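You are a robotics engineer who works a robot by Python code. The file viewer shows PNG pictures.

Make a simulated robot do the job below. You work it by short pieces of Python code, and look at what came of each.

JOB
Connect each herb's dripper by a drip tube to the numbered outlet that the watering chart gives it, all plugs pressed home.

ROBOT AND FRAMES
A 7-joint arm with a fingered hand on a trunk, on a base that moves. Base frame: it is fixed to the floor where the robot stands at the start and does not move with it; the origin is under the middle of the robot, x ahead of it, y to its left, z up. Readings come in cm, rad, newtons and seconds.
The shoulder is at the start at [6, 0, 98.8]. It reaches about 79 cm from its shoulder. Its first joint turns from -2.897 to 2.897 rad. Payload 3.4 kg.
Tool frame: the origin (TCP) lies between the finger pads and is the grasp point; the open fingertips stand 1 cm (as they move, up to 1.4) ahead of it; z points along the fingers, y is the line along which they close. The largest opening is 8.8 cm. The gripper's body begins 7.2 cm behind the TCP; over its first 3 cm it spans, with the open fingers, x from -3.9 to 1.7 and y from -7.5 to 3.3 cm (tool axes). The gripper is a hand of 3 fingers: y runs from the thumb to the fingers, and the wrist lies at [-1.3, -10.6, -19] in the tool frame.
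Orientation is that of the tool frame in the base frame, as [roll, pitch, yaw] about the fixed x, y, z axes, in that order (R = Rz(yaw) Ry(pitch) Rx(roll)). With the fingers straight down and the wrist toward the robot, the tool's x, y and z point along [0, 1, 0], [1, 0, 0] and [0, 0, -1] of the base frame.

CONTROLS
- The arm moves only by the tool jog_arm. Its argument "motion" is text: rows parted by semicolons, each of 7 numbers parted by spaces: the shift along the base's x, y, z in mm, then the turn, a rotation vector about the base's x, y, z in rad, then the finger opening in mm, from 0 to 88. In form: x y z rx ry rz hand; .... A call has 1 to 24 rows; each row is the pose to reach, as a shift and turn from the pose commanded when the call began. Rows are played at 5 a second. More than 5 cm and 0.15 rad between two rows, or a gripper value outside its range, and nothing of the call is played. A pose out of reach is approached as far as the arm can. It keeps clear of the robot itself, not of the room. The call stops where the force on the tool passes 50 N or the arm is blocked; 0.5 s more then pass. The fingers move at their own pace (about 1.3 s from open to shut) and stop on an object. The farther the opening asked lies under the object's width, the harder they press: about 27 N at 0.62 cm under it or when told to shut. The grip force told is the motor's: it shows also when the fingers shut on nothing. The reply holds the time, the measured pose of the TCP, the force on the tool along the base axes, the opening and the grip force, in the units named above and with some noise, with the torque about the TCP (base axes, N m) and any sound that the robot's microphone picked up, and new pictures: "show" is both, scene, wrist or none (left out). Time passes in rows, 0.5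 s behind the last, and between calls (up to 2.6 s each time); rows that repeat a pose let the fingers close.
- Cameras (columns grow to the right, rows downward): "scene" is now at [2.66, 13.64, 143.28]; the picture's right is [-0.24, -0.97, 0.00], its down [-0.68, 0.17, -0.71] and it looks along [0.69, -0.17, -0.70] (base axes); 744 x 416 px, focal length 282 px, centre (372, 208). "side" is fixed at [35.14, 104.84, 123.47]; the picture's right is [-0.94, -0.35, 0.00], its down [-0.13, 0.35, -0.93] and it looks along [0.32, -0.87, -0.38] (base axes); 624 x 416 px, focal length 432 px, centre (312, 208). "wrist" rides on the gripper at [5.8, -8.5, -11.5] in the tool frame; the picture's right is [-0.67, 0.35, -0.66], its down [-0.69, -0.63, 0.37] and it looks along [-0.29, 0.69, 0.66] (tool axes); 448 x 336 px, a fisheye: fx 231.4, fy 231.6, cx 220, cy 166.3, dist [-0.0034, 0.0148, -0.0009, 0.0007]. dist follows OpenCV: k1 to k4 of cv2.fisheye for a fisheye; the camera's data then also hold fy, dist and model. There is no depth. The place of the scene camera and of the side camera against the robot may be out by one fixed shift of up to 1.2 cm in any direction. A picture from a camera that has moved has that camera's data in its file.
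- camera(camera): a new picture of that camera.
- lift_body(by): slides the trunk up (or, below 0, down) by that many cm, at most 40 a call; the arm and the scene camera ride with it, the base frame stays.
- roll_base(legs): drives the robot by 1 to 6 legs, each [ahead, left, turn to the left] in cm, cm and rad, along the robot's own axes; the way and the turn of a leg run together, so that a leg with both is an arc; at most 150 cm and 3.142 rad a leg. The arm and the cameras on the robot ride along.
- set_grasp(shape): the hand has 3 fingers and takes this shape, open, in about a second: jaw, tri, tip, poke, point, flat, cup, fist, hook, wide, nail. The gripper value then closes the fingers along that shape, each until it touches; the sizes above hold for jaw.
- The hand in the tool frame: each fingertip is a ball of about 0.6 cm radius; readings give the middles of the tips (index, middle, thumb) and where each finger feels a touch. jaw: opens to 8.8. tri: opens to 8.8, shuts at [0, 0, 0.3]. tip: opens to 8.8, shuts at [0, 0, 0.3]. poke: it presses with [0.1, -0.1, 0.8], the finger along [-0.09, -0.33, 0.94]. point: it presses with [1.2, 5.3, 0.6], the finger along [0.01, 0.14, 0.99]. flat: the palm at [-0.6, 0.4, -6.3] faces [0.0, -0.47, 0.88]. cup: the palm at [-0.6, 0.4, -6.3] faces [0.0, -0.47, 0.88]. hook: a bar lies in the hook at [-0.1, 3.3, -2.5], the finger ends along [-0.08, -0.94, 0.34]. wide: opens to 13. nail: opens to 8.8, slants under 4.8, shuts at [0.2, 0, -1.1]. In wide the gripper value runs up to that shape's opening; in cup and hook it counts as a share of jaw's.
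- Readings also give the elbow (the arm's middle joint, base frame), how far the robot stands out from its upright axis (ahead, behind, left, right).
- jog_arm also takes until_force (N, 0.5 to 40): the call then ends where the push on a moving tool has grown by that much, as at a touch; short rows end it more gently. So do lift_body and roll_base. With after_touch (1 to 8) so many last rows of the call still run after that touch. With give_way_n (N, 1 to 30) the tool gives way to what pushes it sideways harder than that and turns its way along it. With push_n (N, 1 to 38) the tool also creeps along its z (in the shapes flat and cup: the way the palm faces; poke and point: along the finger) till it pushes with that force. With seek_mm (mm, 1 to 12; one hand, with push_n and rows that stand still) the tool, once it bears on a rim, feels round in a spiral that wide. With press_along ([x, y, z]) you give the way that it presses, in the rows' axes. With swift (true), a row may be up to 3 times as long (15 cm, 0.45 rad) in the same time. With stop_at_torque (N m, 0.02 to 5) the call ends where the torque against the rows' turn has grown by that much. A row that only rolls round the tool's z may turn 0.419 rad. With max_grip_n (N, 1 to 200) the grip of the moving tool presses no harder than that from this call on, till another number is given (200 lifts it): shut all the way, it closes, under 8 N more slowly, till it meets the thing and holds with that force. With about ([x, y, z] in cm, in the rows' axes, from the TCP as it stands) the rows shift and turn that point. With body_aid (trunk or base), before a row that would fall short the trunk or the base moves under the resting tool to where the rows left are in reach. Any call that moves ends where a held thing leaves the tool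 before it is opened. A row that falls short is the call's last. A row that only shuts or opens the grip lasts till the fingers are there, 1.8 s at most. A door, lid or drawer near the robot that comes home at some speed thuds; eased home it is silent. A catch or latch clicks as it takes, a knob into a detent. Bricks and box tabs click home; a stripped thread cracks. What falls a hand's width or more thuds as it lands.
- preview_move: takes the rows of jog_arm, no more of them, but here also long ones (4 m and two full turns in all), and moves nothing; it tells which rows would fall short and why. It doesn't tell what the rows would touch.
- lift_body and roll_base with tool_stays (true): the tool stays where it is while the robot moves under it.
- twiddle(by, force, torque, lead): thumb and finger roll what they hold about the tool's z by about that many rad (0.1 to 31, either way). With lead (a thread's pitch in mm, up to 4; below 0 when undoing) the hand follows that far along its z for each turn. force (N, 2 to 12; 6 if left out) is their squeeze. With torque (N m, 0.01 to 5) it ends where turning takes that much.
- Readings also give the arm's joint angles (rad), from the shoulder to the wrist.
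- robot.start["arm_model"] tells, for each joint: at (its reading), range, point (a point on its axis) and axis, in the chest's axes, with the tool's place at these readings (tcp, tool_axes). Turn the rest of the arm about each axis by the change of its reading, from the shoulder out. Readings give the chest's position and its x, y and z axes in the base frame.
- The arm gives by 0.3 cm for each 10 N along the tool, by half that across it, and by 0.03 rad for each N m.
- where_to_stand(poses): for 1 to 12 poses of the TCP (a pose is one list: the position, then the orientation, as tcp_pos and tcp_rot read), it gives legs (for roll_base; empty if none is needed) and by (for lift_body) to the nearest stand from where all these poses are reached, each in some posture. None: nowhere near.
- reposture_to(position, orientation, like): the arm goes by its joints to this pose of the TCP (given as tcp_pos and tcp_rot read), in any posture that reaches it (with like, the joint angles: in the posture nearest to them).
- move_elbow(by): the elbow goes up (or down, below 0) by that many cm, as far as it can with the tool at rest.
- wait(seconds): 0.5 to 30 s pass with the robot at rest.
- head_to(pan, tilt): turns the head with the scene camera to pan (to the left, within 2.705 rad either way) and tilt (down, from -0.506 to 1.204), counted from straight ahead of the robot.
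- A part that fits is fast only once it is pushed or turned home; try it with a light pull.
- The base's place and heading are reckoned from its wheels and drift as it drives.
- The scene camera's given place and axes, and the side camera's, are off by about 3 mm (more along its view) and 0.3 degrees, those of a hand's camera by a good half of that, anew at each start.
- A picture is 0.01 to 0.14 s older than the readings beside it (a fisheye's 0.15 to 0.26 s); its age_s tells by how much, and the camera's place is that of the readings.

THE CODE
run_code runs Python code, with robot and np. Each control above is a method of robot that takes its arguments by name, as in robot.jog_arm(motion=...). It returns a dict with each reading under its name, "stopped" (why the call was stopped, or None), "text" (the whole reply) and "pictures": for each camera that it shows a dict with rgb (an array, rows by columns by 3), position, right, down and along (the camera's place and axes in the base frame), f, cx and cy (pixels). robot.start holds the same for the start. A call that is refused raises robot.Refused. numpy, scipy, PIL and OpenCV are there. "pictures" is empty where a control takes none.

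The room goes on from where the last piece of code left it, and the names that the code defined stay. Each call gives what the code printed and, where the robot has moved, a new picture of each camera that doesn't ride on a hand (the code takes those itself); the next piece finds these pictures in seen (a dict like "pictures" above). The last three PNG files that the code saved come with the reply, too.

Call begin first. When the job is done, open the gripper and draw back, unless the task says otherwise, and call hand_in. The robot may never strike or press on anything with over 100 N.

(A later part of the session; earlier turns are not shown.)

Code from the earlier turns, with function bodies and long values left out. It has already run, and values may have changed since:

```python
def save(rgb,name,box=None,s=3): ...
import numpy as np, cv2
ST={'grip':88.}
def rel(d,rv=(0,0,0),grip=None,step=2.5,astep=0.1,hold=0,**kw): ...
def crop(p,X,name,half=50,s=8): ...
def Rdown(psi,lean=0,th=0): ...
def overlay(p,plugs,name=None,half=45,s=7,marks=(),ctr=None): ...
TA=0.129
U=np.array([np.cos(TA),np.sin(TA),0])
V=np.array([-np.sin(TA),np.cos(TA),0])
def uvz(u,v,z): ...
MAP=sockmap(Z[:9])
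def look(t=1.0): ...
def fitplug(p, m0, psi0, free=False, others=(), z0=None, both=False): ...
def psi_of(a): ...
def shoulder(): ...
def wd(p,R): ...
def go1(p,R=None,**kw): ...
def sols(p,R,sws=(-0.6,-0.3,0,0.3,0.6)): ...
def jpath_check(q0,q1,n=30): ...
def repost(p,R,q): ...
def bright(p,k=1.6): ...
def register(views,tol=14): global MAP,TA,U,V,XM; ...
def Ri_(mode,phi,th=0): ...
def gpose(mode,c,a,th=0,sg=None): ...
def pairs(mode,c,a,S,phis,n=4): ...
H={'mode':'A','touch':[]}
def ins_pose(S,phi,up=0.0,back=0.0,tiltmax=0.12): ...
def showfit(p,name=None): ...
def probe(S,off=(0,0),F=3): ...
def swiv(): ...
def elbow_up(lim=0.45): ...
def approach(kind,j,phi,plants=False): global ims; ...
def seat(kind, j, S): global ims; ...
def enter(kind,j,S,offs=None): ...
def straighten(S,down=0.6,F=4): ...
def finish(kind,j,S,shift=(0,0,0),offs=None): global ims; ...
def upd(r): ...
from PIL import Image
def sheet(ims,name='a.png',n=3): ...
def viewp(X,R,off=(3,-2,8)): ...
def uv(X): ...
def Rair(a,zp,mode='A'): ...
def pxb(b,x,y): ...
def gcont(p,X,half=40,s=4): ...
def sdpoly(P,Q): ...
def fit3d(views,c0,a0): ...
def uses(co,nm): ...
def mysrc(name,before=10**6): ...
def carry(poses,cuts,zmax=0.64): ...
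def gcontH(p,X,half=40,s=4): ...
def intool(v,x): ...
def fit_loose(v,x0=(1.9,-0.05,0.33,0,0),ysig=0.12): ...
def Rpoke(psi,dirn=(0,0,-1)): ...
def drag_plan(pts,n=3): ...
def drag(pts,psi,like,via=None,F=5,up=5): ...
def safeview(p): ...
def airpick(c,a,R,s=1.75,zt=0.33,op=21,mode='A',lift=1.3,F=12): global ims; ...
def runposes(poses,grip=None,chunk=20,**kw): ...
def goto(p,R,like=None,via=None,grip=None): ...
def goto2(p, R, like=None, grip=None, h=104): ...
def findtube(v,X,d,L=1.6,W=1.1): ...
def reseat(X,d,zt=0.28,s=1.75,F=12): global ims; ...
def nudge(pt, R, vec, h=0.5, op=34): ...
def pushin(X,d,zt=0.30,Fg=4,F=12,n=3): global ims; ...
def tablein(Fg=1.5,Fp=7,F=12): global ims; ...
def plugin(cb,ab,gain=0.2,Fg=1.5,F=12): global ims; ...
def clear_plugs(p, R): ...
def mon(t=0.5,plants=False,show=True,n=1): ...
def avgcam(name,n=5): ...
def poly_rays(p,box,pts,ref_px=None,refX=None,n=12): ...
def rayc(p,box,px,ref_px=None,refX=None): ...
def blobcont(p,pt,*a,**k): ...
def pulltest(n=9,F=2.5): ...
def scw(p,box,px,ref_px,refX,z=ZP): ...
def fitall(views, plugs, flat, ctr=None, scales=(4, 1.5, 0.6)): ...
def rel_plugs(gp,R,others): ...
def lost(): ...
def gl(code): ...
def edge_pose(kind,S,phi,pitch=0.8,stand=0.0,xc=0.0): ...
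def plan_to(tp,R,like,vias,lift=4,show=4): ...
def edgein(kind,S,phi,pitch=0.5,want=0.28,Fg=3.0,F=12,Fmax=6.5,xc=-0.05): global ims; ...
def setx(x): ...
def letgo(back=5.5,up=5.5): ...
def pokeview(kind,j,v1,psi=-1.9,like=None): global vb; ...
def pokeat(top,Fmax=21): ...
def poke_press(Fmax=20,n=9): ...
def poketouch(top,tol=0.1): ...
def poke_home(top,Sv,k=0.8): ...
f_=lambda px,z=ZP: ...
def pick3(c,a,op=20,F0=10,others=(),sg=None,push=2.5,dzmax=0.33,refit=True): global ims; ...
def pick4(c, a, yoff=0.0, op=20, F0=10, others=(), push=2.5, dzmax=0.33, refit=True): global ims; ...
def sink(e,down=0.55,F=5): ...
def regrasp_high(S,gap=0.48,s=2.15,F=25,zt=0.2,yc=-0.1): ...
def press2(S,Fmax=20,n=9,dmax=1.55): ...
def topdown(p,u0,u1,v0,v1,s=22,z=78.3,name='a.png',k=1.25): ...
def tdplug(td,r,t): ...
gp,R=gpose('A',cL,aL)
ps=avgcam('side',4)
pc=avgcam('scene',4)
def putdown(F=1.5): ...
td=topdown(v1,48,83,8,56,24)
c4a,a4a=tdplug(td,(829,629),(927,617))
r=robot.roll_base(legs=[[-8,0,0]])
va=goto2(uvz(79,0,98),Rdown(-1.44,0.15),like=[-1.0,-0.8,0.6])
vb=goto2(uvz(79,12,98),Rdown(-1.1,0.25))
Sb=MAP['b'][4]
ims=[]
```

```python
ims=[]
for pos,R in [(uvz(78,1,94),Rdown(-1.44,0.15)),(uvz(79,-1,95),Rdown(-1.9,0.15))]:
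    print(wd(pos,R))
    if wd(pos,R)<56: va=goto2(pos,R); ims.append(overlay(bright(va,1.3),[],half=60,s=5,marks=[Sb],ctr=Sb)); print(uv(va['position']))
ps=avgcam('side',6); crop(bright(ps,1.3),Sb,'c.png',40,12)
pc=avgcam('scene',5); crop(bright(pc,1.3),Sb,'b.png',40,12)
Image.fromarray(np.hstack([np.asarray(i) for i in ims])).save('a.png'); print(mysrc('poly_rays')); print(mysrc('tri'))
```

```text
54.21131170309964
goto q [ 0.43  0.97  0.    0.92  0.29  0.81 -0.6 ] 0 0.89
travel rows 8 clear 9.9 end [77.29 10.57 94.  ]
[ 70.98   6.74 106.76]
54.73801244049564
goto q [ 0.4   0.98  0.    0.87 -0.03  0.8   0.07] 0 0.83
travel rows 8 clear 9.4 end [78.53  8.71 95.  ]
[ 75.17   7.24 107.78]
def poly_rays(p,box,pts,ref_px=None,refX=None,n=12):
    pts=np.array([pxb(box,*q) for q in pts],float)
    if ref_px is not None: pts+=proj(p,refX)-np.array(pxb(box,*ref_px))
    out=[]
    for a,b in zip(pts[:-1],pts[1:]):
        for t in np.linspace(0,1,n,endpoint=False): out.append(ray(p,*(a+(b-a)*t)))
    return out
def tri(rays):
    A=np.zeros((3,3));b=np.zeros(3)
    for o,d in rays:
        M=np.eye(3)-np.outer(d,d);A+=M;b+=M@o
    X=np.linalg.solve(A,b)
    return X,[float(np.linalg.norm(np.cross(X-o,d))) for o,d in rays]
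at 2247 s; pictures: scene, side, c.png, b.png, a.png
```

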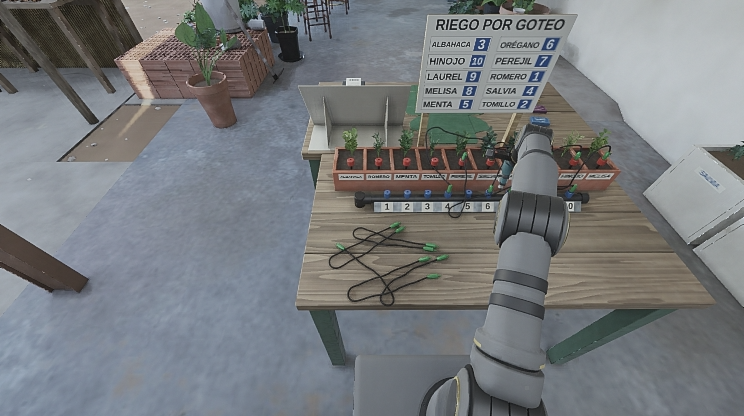

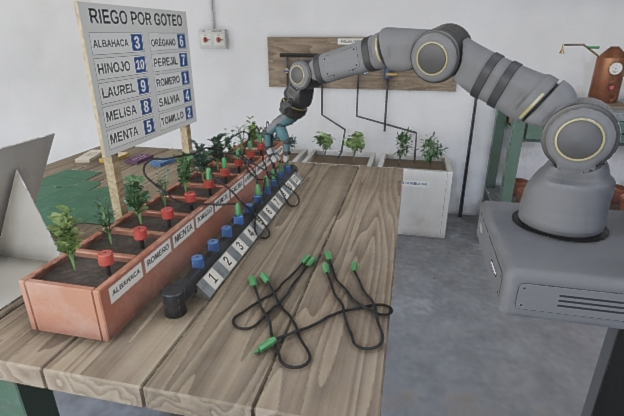

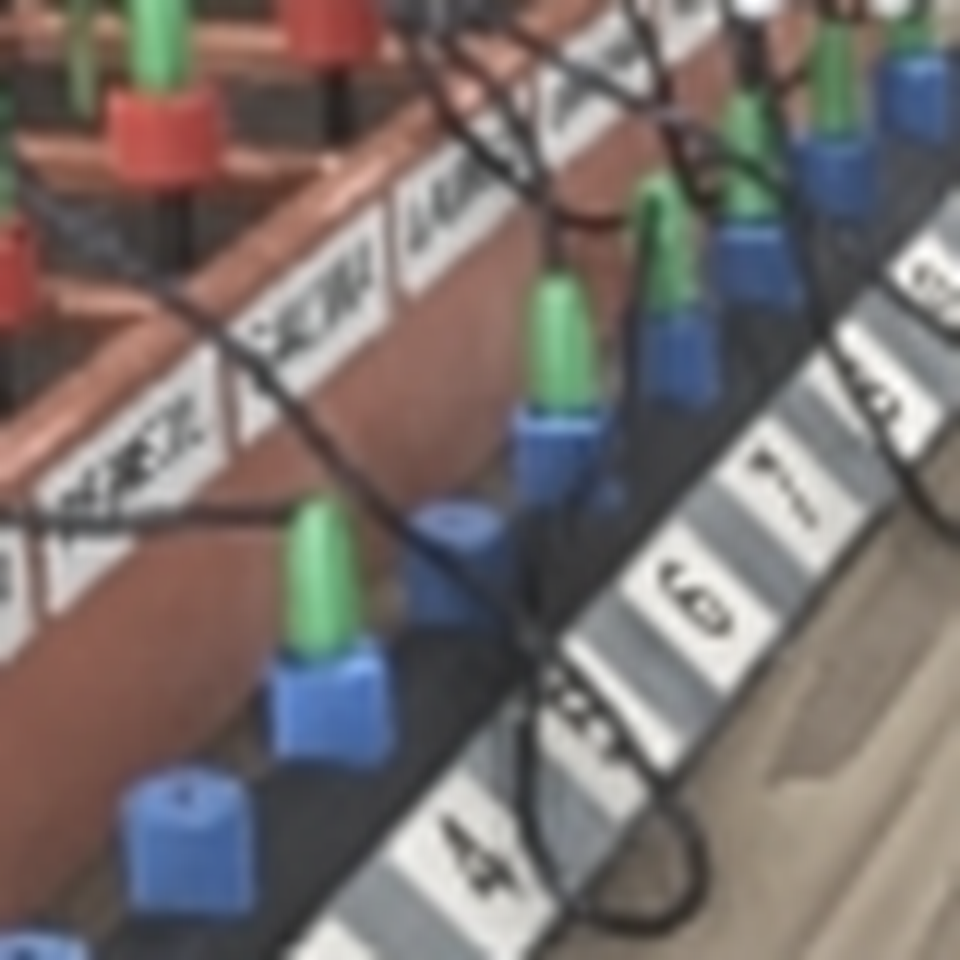

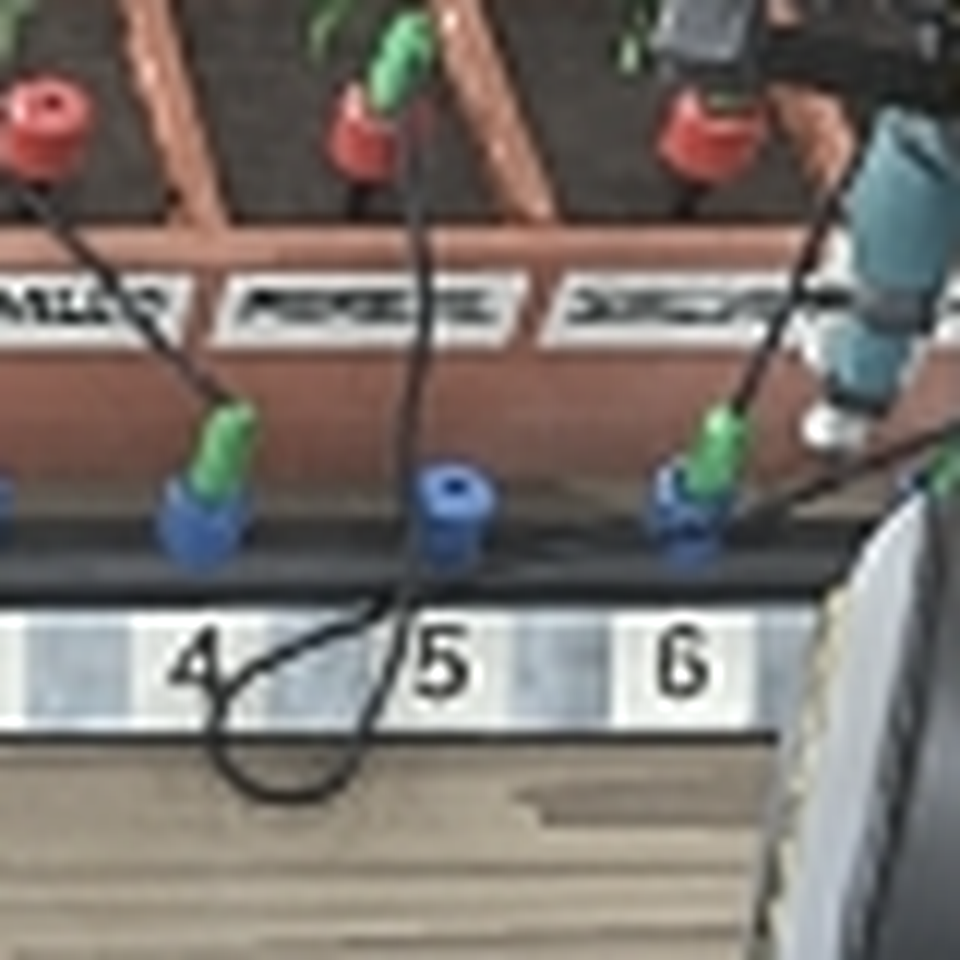

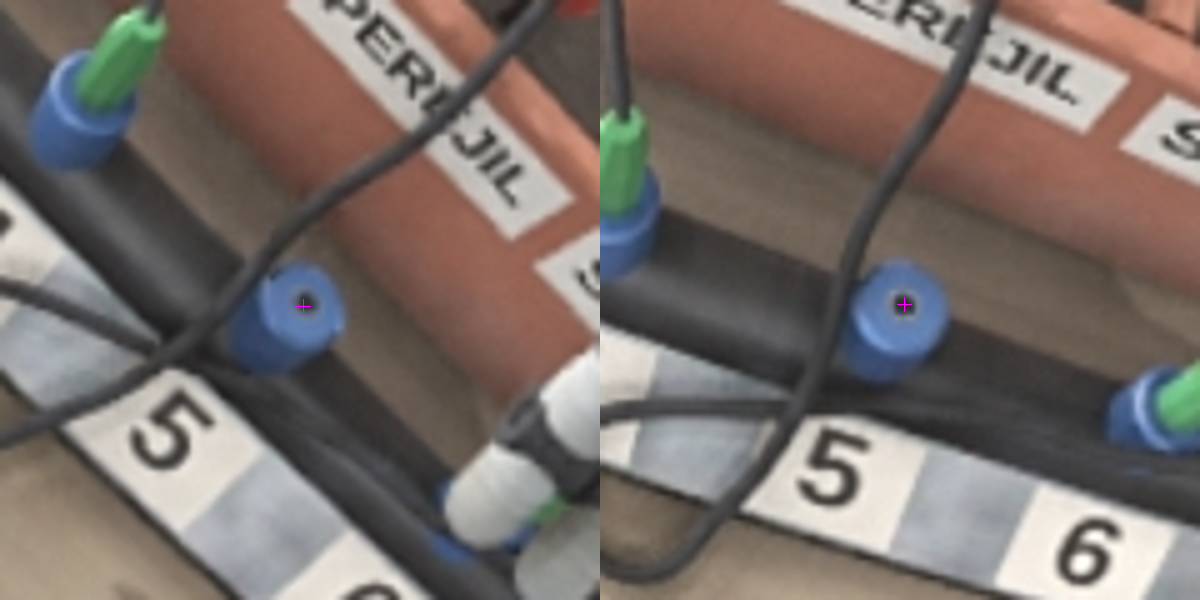

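```python
o=pairs('A',c4a,a4a,MAP['b'][4],(0.15,0.3,0.0),n=6)
print([clear_plugs(MAP['b'][4]+[0,0,1.6],Ri_('A',TA+f)) for f in (0,0.15,0.3)])
gp,R=gpose('A',c4a,a4a); print([ (s[0],s[1],round(s[2],2)) for s in sols(gp,R,(-0.35,0,0.35))])
```

```text
A 2.54 phi 0.15 g [ 0.18  0.62  0.    2.39 -0.38 -0.52  0.09] 0 i [ 0.23  1.38  0.    1.22  0.31 -1.05  1.42]
A 2.61 phi 0.15 g [-0.36  0.71 -0.51  2.39 -0.6  -0.66  0.56] -0.35 i [ 0.23  1.38  0.    1.22  0.31 -1.05  1.42]
A 2.66 phi 0.3 g [ 0.18  0.62  0.    2.39 -0.38 -0.52  0.09] 0 i [ 0.3   1.38  0.    1.22  0.05 -1.04  1.55]
A 2.73 phi 0.3 g [-0.36  0.71 -0.51  2.39 -0.6  -0.66  0.56] -0.35 i [ 0.3   1.38  0.    1.22  0.05 -1.04  1.55]
A 2.87 phi 0.0 g [ 0.18  0.62  0.    2.39 -0.38 -0.52  0.09] 0 i [ 0.16  1.4   0.    1.17  0.56 -1.07  1.28]
A 2.94 phi 0.0 g [-0.36  0.71 -0.51  2.39 -0.6  -0.66  0.56] -0.35 i [ 0.16  1.4   0.    1.17  0.56 -1.07  1.28]
wd grasp 27.8 25.6 ins [51.3, 51.2, 51.9]
[(np.float64(1.62), ('b', 3, 0)), (np.float64(1.86), ('b', 5, 0)), (np.float64(1.48), ('b', 5, 0))]
[(array([-0.36,  0.71, -0.51,  2.39,  2.54,  0.66, -2.58]), -0.35, np.float64(0.18)), (array([-0.36,  0.71, -0.51,  2.39, -0.6 , -0.66,  0.56]), -0.35, np.float64(0.18)), (array([ 0.18,  0.62,  0.  ,  2.39, -0.38, -0.52,  0.09]), 0, np.float64(0.18)), (array([ 0.72,  0.71,  0.51,  2.39,  0.  , -0.46, -0.55]), 0.35, np.float64(0.18))]
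at 2247 s; pictures: none, as the robot has not moved
```

```python
gp,R=gpose('A',c4a,a4a)
v=goto2(gp+a4a*1.5+[0,0,5],R,like=[-0.38,-0.52,0.09],grip=22)
c4a,a4a,rms,fr=fitplug(v,c4a-a4a*1.5,psi_of(a4a)); print(uv(c4a),psi_of(a4a),rms,fr,ST['q'])
sheet([overlay(bright(v,1.3),[(c4a,a4a)],half=90,s=4)],n=1); save(bright(v,1.3)['rgb'],'b.png',None,2)
```

```text
joint path: lowest z, farthest u (np.float64(103.0), np.float64(82.9))
q [-0.02  0.42 -0.26  2.42  2.38  0.43 -2.65]
[57.12 18.74 78.57] -1.3515861318531632 0.13688914776792244 1.0 [-0.02  0.42 -0.26  2.42  2.38  0.43 -2.65]
at 2255 s; pictures: scene, side, a.png, b.png
```

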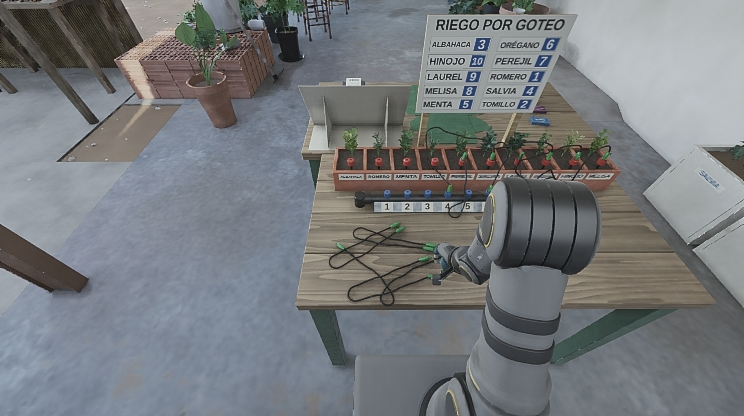

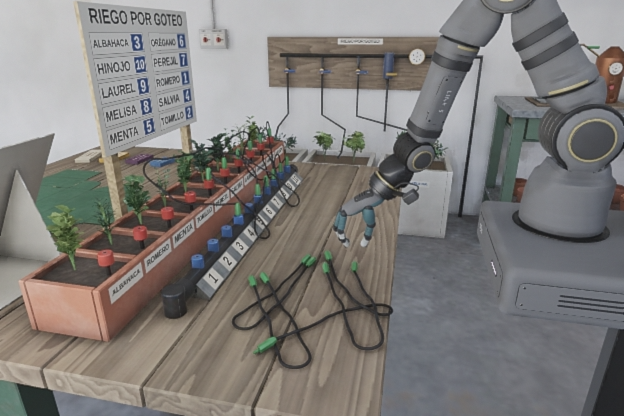

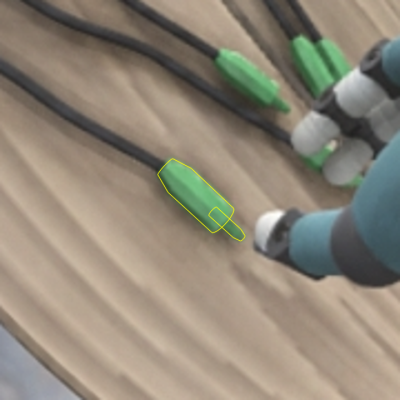

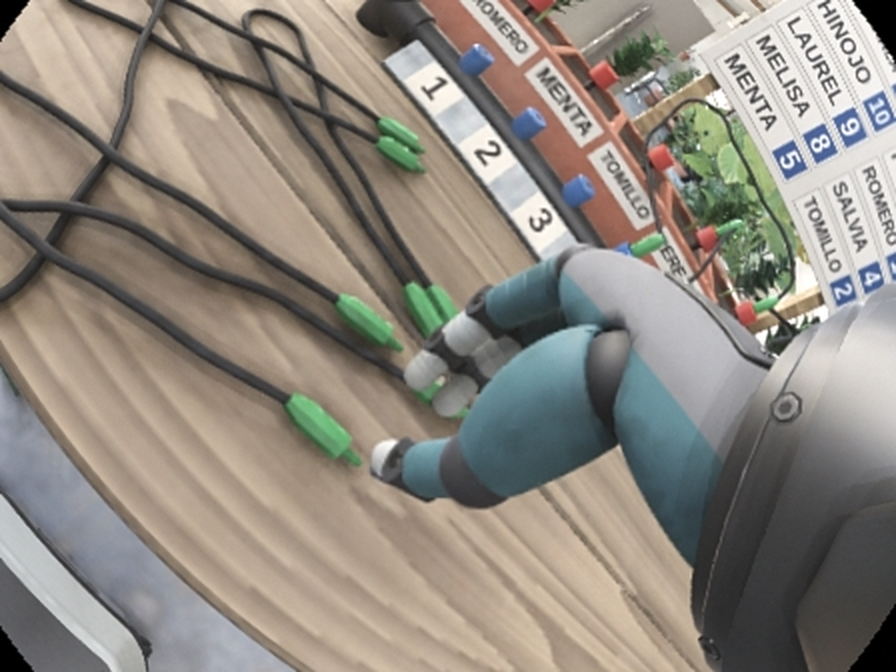

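```python
print(mysrc('jpath_check')); print(mysrc('repost'))
gp,R=gpose('A',c4a,a4a)
for dz in (8,10,12,14):
  for du,dv in ((0,0),(3,-4)):
    p1=gp+[0,0,dz]+U*du+V*dv
    S1=sols(p1,R,(0,-0.2)); 
    qs=[s[0] for s in S1 if s[0][5]<0]; q0=[s[0] for s in S1 if s[0][5]>0]
    print(dz,du,qs[:2],q0[:1], jpath_check(q0[0],qs[0]) if qs and q0 else None)
```

```text
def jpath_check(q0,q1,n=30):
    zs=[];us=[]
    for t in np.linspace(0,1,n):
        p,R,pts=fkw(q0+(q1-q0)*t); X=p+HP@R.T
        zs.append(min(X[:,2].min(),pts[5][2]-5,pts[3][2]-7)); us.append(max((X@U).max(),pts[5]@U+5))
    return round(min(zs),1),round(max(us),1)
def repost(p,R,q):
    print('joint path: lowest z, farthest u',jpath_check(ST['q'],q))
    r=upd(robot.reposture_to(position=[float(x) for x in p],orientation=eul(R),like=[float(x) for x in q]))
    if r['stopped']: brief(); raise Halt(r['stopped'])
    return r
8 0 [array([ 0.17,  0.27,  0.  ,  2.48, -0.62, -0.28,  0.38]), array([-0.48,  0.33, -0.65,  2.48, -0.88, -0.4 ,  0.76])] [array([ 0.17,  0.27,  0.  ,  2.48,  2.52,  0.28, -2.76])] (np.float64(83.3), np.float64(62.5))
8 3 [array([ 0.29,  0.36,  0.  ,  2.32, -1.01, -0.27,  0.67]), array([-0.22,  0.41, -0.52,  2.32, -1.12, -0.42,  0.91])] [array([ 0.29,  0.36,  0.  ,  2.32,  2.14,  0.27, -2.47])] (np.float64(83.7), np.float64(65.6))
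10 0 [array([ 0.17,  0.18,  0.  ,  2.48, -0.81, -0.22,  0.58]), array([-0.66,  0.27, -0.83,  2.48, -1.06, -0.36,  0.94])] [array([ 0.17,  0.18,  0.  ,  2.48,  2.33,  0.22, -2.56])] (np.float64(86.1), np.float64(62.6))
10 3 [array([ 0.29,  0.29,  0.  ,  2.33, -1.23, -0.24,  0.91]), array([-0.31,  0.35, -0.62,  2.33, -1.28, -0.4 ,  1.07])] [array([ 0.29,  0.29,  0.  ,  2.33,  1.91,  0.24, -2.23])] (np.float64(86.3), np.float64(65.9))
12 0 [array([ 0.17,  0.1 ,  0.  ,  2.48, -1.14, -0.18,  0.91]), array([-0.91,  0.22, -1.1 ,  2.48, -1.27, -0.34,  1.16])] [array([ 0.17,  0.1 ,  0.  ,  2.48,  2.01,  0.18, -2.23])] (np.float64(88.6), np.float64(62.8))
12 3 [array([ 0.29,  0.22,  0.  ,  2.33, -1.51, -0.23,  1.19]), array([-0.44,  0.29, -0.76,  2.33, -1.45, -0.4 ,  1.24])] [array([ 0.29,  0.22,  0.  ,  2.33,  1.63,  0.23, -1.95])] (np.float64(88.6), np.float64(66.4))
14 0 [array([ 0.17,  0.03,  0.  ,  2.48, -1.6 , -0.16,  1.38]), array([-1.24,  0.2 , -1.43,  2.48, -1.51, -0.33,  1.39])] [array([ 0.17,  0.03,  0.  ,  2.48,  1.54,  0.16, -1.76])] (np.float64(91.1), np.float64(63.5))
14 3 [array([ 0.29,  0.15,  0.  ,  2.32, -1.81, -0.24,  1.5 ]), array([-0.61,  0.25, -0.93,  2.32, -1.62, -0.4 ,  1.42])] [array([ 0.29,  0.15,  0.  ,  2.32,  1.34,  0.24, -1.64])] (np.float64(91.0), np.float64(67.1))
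at 2255 s; pictures: none, as the robot has not moved
```

```python
p1=gp+[0,0,10]; go1(p1,R); look(0.5); print(ST['q'])
repost(p1,R,np.array([0.17,0.18,0,2.48,-0.81,-0.22,0.58])); look(0.5); print(ST['q'])
go1(gp+a4a*1.5+[0,0,4],R); v=look(); print(ST['q'])
assert ST['q'][5]<0
c4a,a4a,rms,fr=fitplug(v,c4a-a4a*1.5,psi_of(a4a)); print(uv(c4a),psi_of(a4a),rms,fr)
c,a=pick4(c4a,a4a,yoff=0.0,op=20,F0=10); sheet(ims+[showfit(ST['w'])],n=2); print(H['x'],ST['q'])
```

```text
[-0.04  0.18 -0.21  2.49  2.3   0.25 -2.51]
joint path: lowest z, farthest u (np.float64(86.0), np.float64(62.7))
[ 0.23  0.18  0.06  2.48 -0.81 -0.22  0.56]
[ 0.13  0.44 -0.09  2.44 -0.56 -0.42  0.29]
[57.19 18.78 78.57] -1.348773872035199 0.1374554428749994 0.976
multi [([54.39, 25.5], -1.36)] 0.27
down dz 0.11 tool [-1.7  -0.27  0.41] [-0.2, 0.03, 0.07] None [None, None, [0.31, -2.04, 0.98]]
slid [-1.68  0.04  0.53] [0.44, 0.14, 0.09] None
shut 0.68 10.0 [[0.44, 0.51, 0.29], [-0.88, 0.41, 0.32], [0.05, -0.73, 0.3]] None
t 2274 w 0.63 g 10.0 x [ 1.71 -0.1   0.47  0.07 -0.07  0.28] tip [-2.78 -0.3   0.66] (0.21, 51, np.float64(-0.1), np.float64(0.09)) 
t 2276 w 0.63 g 9.9 x [ 1.71 -0.12  0.45  0.06 -0.08  0.24] tip [-2.77 -0.29  0.68] (0.2, 53, np.float64(-0.12), np.float64(0.07)) 
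[ 1.71 -0.12  0.45  0.06 -0.08  0.24] [ 0.03  0.55 -0.14  2.41 -0.44 -0.5   0.23]
at 2276 s; pictures: scene, side, a.png
```

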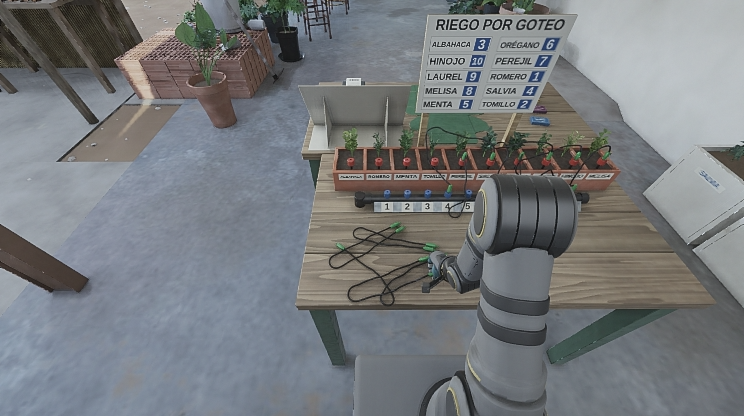

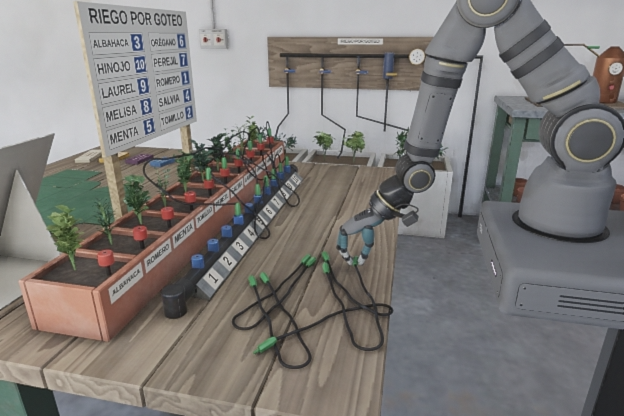

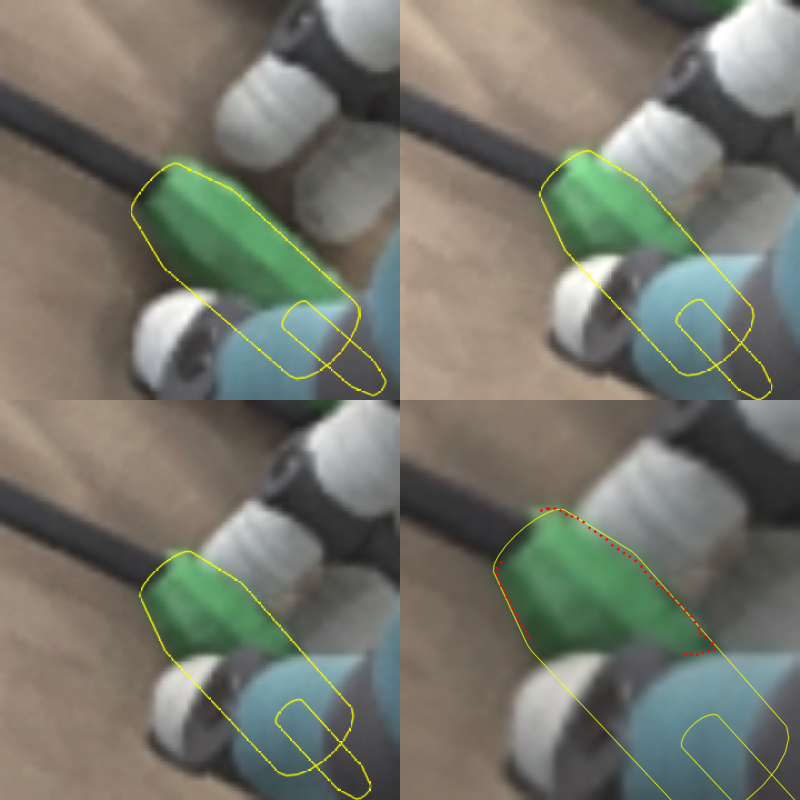

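```python
S=MAP['b'][4]; phi=0.15; tp,R=ins_pose(S,phi,4,3)
poses=plan_to(tp,R,[0.31,-1.05,1.42],[uvz(63,20,95),uvz(73,11,98)],lift=4)
```

```text
0 [54.17 27.2  82.44] plug [ 0.17 -0.98 -0.07] low 81.4 [ 0.    0.47 -0.16  2.46 -0.44 -0.5   0.23]
4 [56.86 27.42 88.84] plug [-0.01 -0.97 -0.23] low 87.6 [-0.05  0.29 -0.23  2.54 -0.34 -0.58  0.4 ]
8 [60.53 27.61 94.84] plug [-0.15 -0.86 -0.49] low 92.9 [-0.08  0.2  -0.25  2.54 -0.21 -0.69  0.62]
12 [66.37 23.18 96.71] plug [-0.28 -0.63 -0.72] low 94.9 [ 0.13  0.35 -0.11  2.37 -0.07 -0.8   0.83]
16 [72.55 19.01 97.01] plug [-0.25 -0.36 -0.9 ] low 95.6 [ 0.23  0.57 -0.04  2.14  0.06 -0.91  1.05]
20 [78.38 15.54 93.05] plug [-0.13 -0.09 -0.99] low 90.2 [ 0.26  0.91 -0.01  1.8   0.19 -1.02  1.27]
22 [81.29 13.81 91.07] plug [-0.01  0.02 -1.  ] low 86.0 [ 0.27  1.12  0.    1.56  0.26 -1.08  1.38]
clear 6.2
every row is in reach 23
at 2276 s; pictures: scene, side
```

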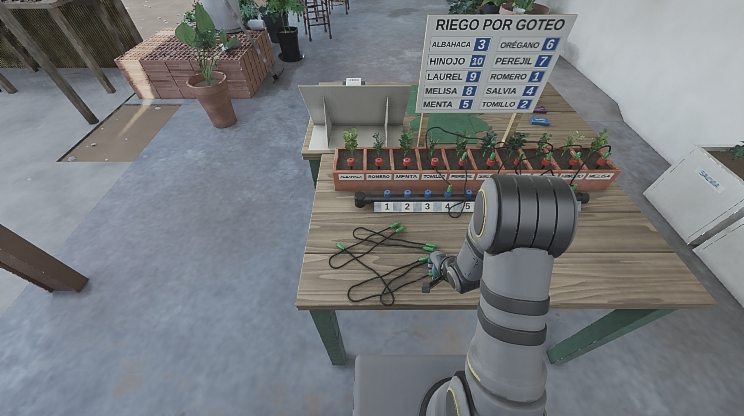

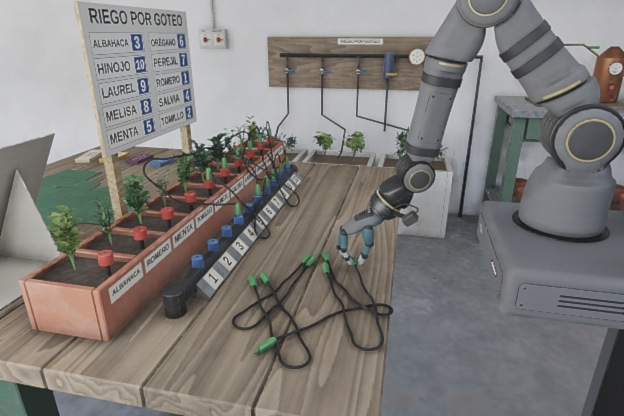

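```python
poses=plan_to(tp,R,[0.31,-1.05,1.42],[uvz(66,19,95),uvz(74,11,98)],lift=4)
ims=[]; carry(poses[:13],[6])
def views(n=4,box1=(180,150,420,390),box2=(300,150,520,330)):
    ps=avgcam('side',n); pc=avgcam('scene',n)
    save(bright(ps,1.3)['rgb'],'a.png',box1,4); save(bright(pc,1.3)['rgb'],'b.png',box2,5); save(bright(ST['w'],1.3)['rgb'],'c.png',None,2)
views()
```

```text
0 [54.17 27.2  82.44] plug [ 0.17 -0.98 -0.07] low 81.4 [ 0.    0.47 -0.16  2.46 -0.44 -0.5   0.23]
4 [57.97 27.14 88.95] plug [-0.02 -0.97 -0.23] low 87.7 [-0.03  0.31 -0.21  2.5  -0.34 -0.58  0.4 ]
8 [63.17 26.96 95.  ] plug [-0.15 -0.86 -0.49] low 92.9 [-0.01  0.27 -0.19  2.44 -0.21 -0.69  0.62]
12 [69.12 22.32 97.  ] plug [-0.27 -0.59 -0.76] low 95.1 [ 0.17  0.43 -0.08  2.27 -0.05 -0.82  0.87]
16 [74.72 18.23 96.02] plug [-0.23 -0.3  -0.93] low 94.6 [ 0.24  0.67 -0.03  2.03  0.09 -0.94  1.11]
20 [79.97 14.69 92.06] plug [-0.07 -0.03 -1.  ] low 88.2 [ 0.26  1.02 -0.    1.68  0.22 -1.05  1.32]
21 [81.29 13.81 91.07] plug [-0.01  0.02 -1.  ] low 86.0 [ 0.27  1.12  0.    1.56  0.26 -1.08  1.38]
clear 6.2
every row is in reach 22
t 2278 w 0.62 g 10.0 x [ 1.78 -0.13  0.48  0.06 -0.07  0.09] tip [-2.85 -0.29  0.67] (0.26, 54, np.float64(-0.12), np.float64(0.07)) 
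t 2280 w 0.54 g 9.4 x [ 1.66 -0.12  0.5   0.05  0.05  0.25] tip [-2.73 -0.25  0.37] (0.24, 59, np.float64(-0.11), np.float64(0.07))
at 2280 s; pictures: scene, side, a.png, b.png, c.png
```

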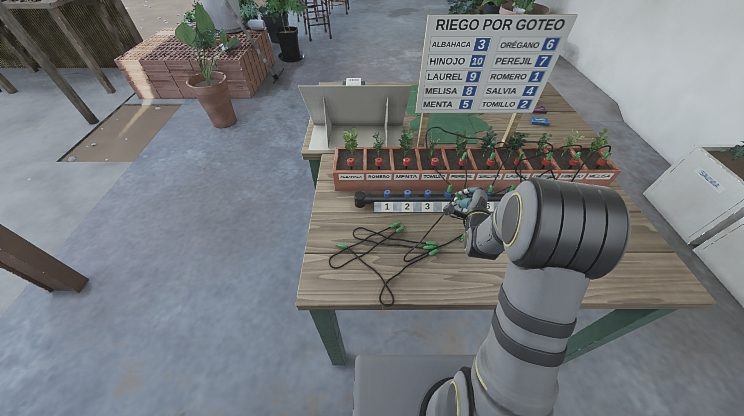

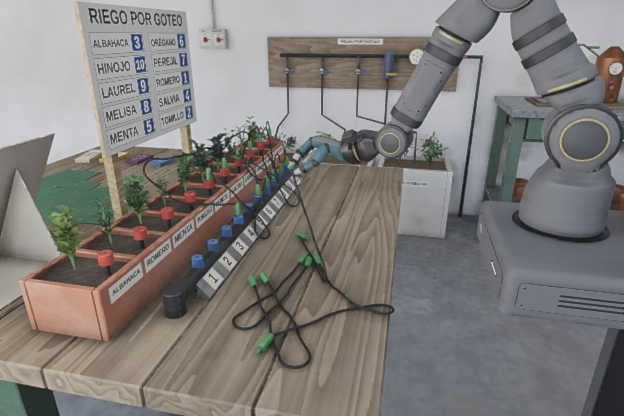

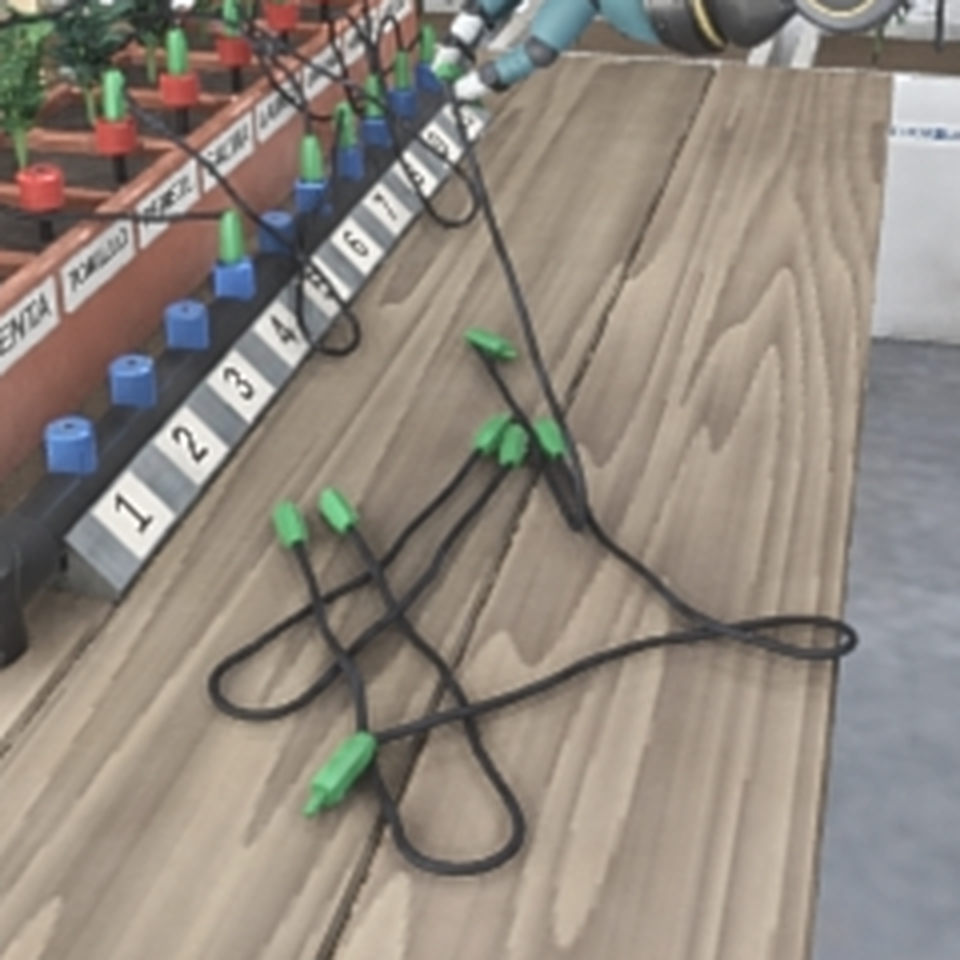

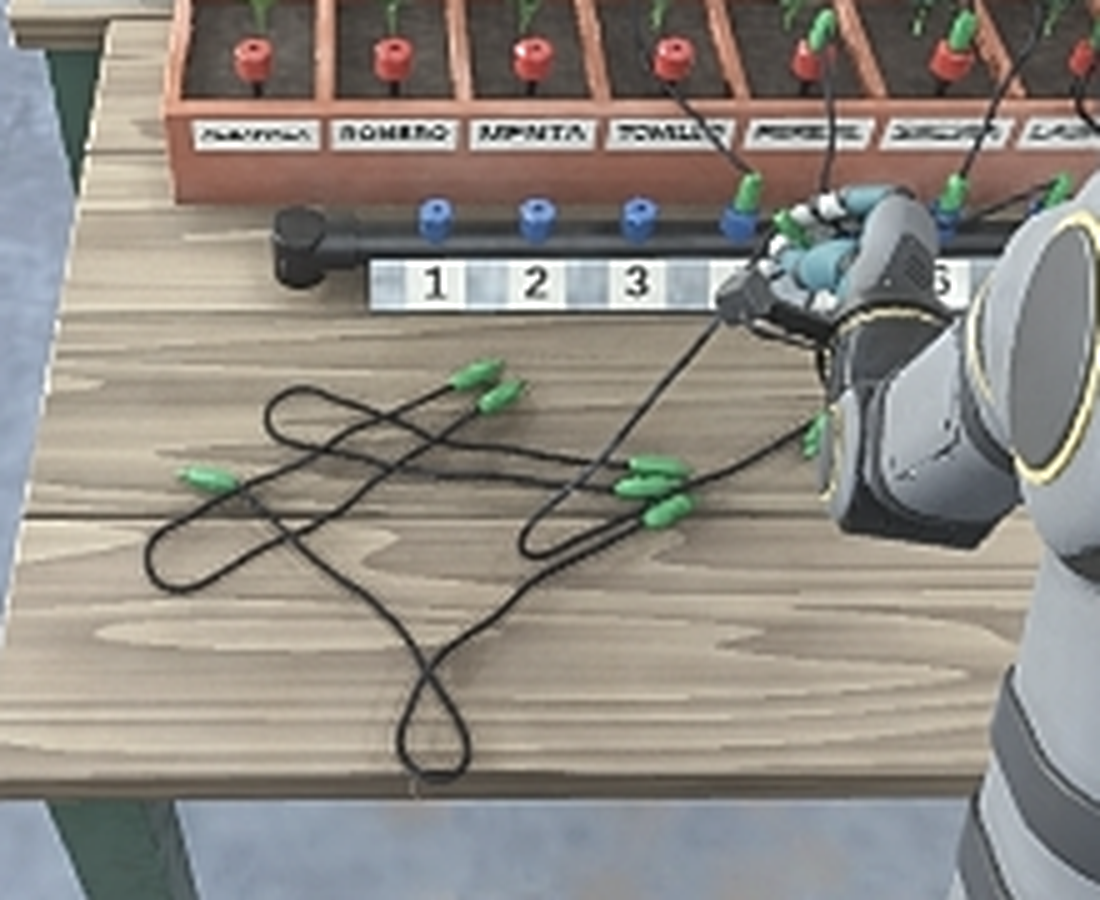

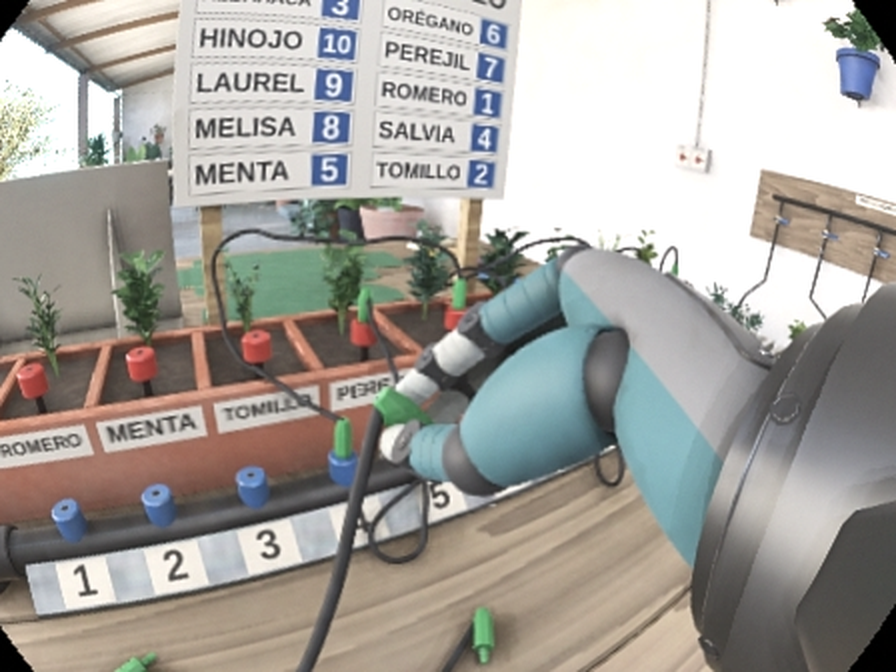

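```python
carry(poses[13:],[4]); ims=[]
S=approach('b',4,phi); sheet(ims[-4:],n=2)
crop(avgcam('side',5),S,'c.png',20,20); save(bright(ST['w'],1.3)['rgb'],'b.png',None,2)
```

```text
t 2282 w 0.49 g 10.0 x [ 1.65 -0.13  0.53  0.07  0.02  0.25] tip [-2.73 -0.31  0.48] (0.11, 54, np.float64(-0.12), np.float64(0.08)) 
t 2284 w 0.49 g 10.8 x [ 1.66 -0.14  0.53  0.08  0.04  0.29] tip [-2.73 -0.35  0.42] (0.17, 52, np.float64(-0.13), np.float64(0.1)) 
t 2286 w 0.49 g 10.0 x [ 1.62 -0.16  0.47  0.07  0.03  0.65] tip [-2.69 -0.34  0.38] (0.28, 53, np.float64(-0.16), np.float64(0.08)) 
   offset [-0.06  0.02 -0.1 ] holes ['b4'] outlines ['b4'] 0.21
t 2288 w 0.49 g 9.8 x [ 1.65 -0.17  0.49  0.06  0.02  0.21] tip [-2.72 -0.35  0.44] (0.25, 57, np.float64(-0.17), np.float64(0.07)) 
   offset [-0.05  0.12 -0.03] holes [] outlines ['b4', 'b5', 'r3', 'r4'] 0.6
tip-S [0.07 0.13 0.64] plug axis [-0.03  0.02 -1.  ] F [-0.13, -0.3, -0.09]
at 2288 s; pictures: scene, side, a.png, c.png, b.png
```

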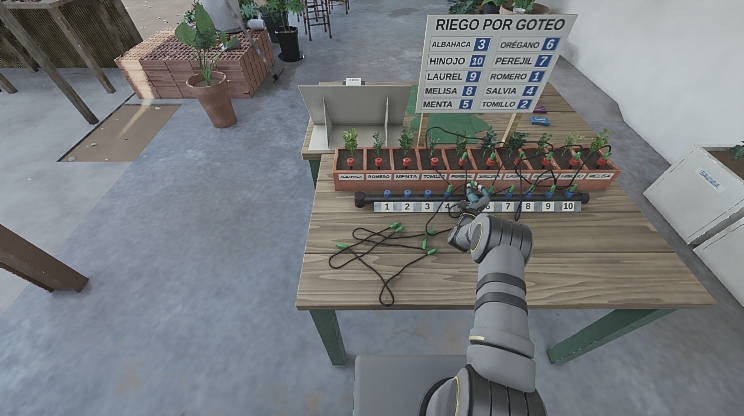

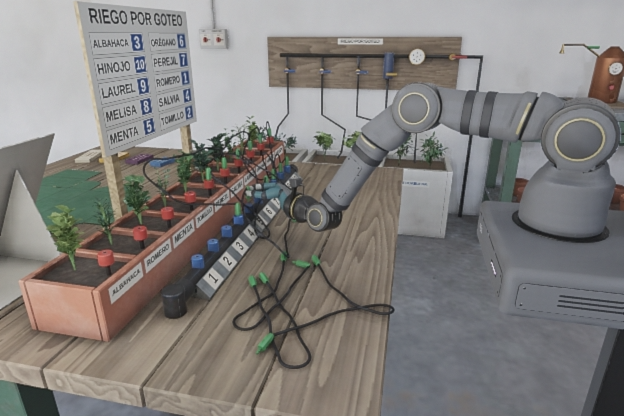

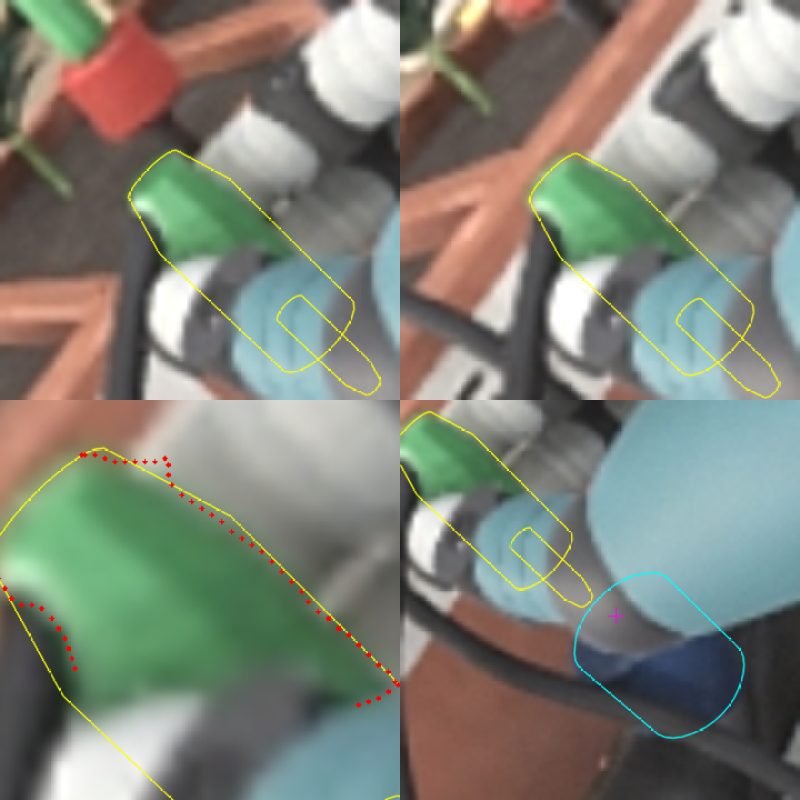

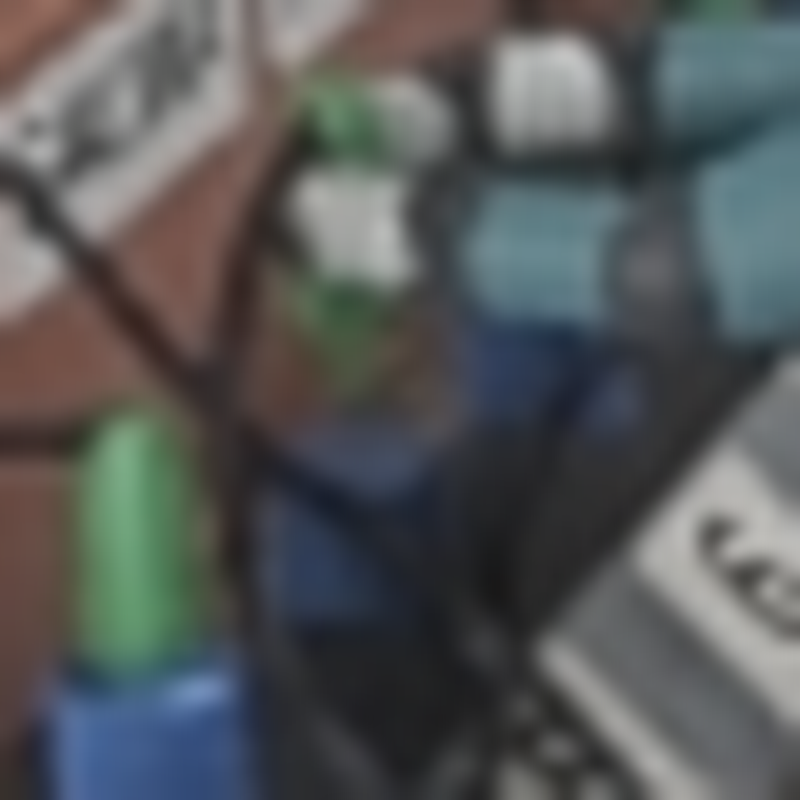

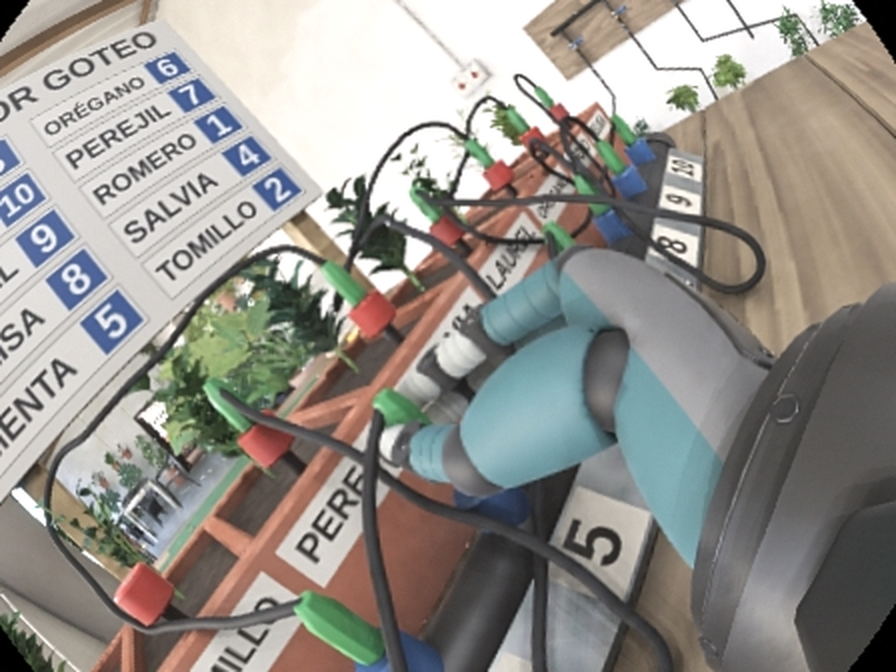

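```python
H['snap']=False; d,p=probe(S,F=2.5); p=mon(0.5); crop(avgcam('side',5),S,'c.png',20,20); sheet(ims[-1:],n=1)
```

```text
probe off [0 0] -> tip-S [ 0.02 -0.04 -0.16] F [0.53, -0.84, 2.26] w 0.49 stopped  
t 2293 w 0.49 g 10.4 x [ 1.61 -0.17  0.49  0.06  0.01  0.36] tip [-2.68 -0.32  0.47] (0.23, 56, np.float64(-0.17), np.float64(0.06))
at 2293 s; pictures: scene, side, c.png, a.png
```

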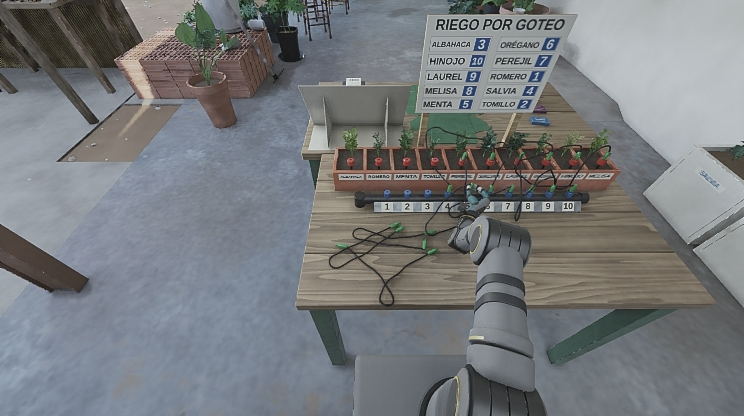

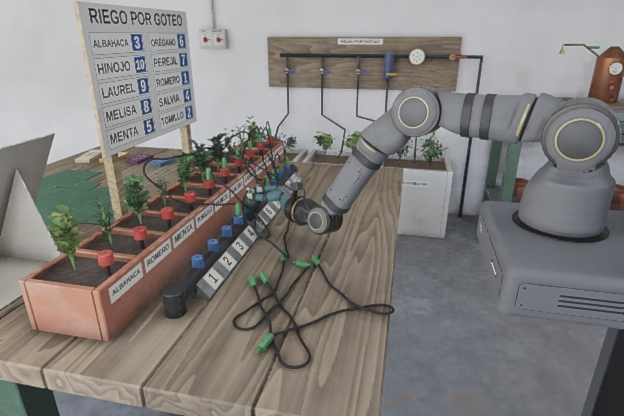

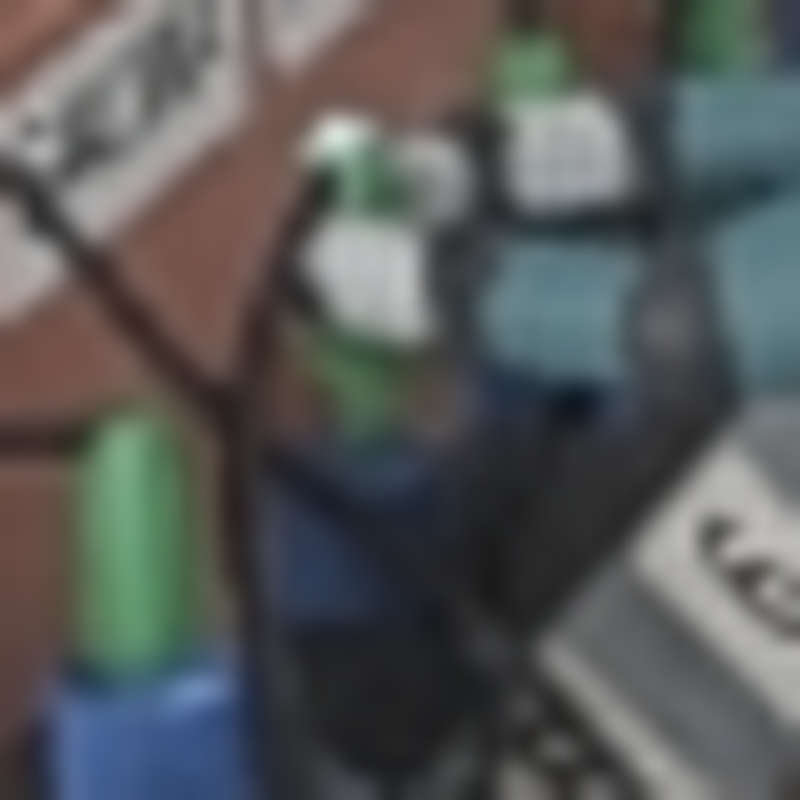

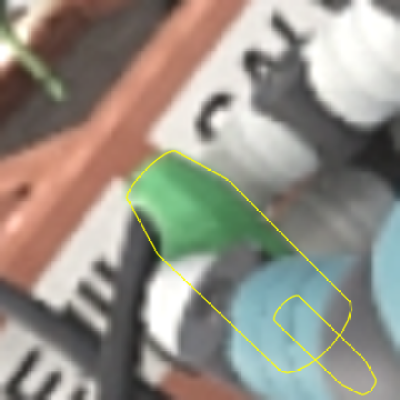

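```python
rel([0,0,0.5],step=0.3); look(0.5)
d,p=probe(S,off=(0.08,-0.15),F=2.5); p=mon(0.5); crop(avgcam('side',5),S,'c.png',20,20); sheet(ims[-1:],n=1)
```

```text
probe off [ 0.08 -0.15] -> tip-S [ 0.13 -0.02 -0.11] F [0.95, -0.63, -0.25] w 0.48 stopped  
t 2299 w 0.48 g 9.5 x [ 1.62 -0.16  0.51  0.05  0.01  0.41] tip [-2.7  -0.3   0.48] (0.27, 57, np.float64(-0.16), np.float64(0.06))
at 2299 s; pictures: scene, side, c.png, a.png
```

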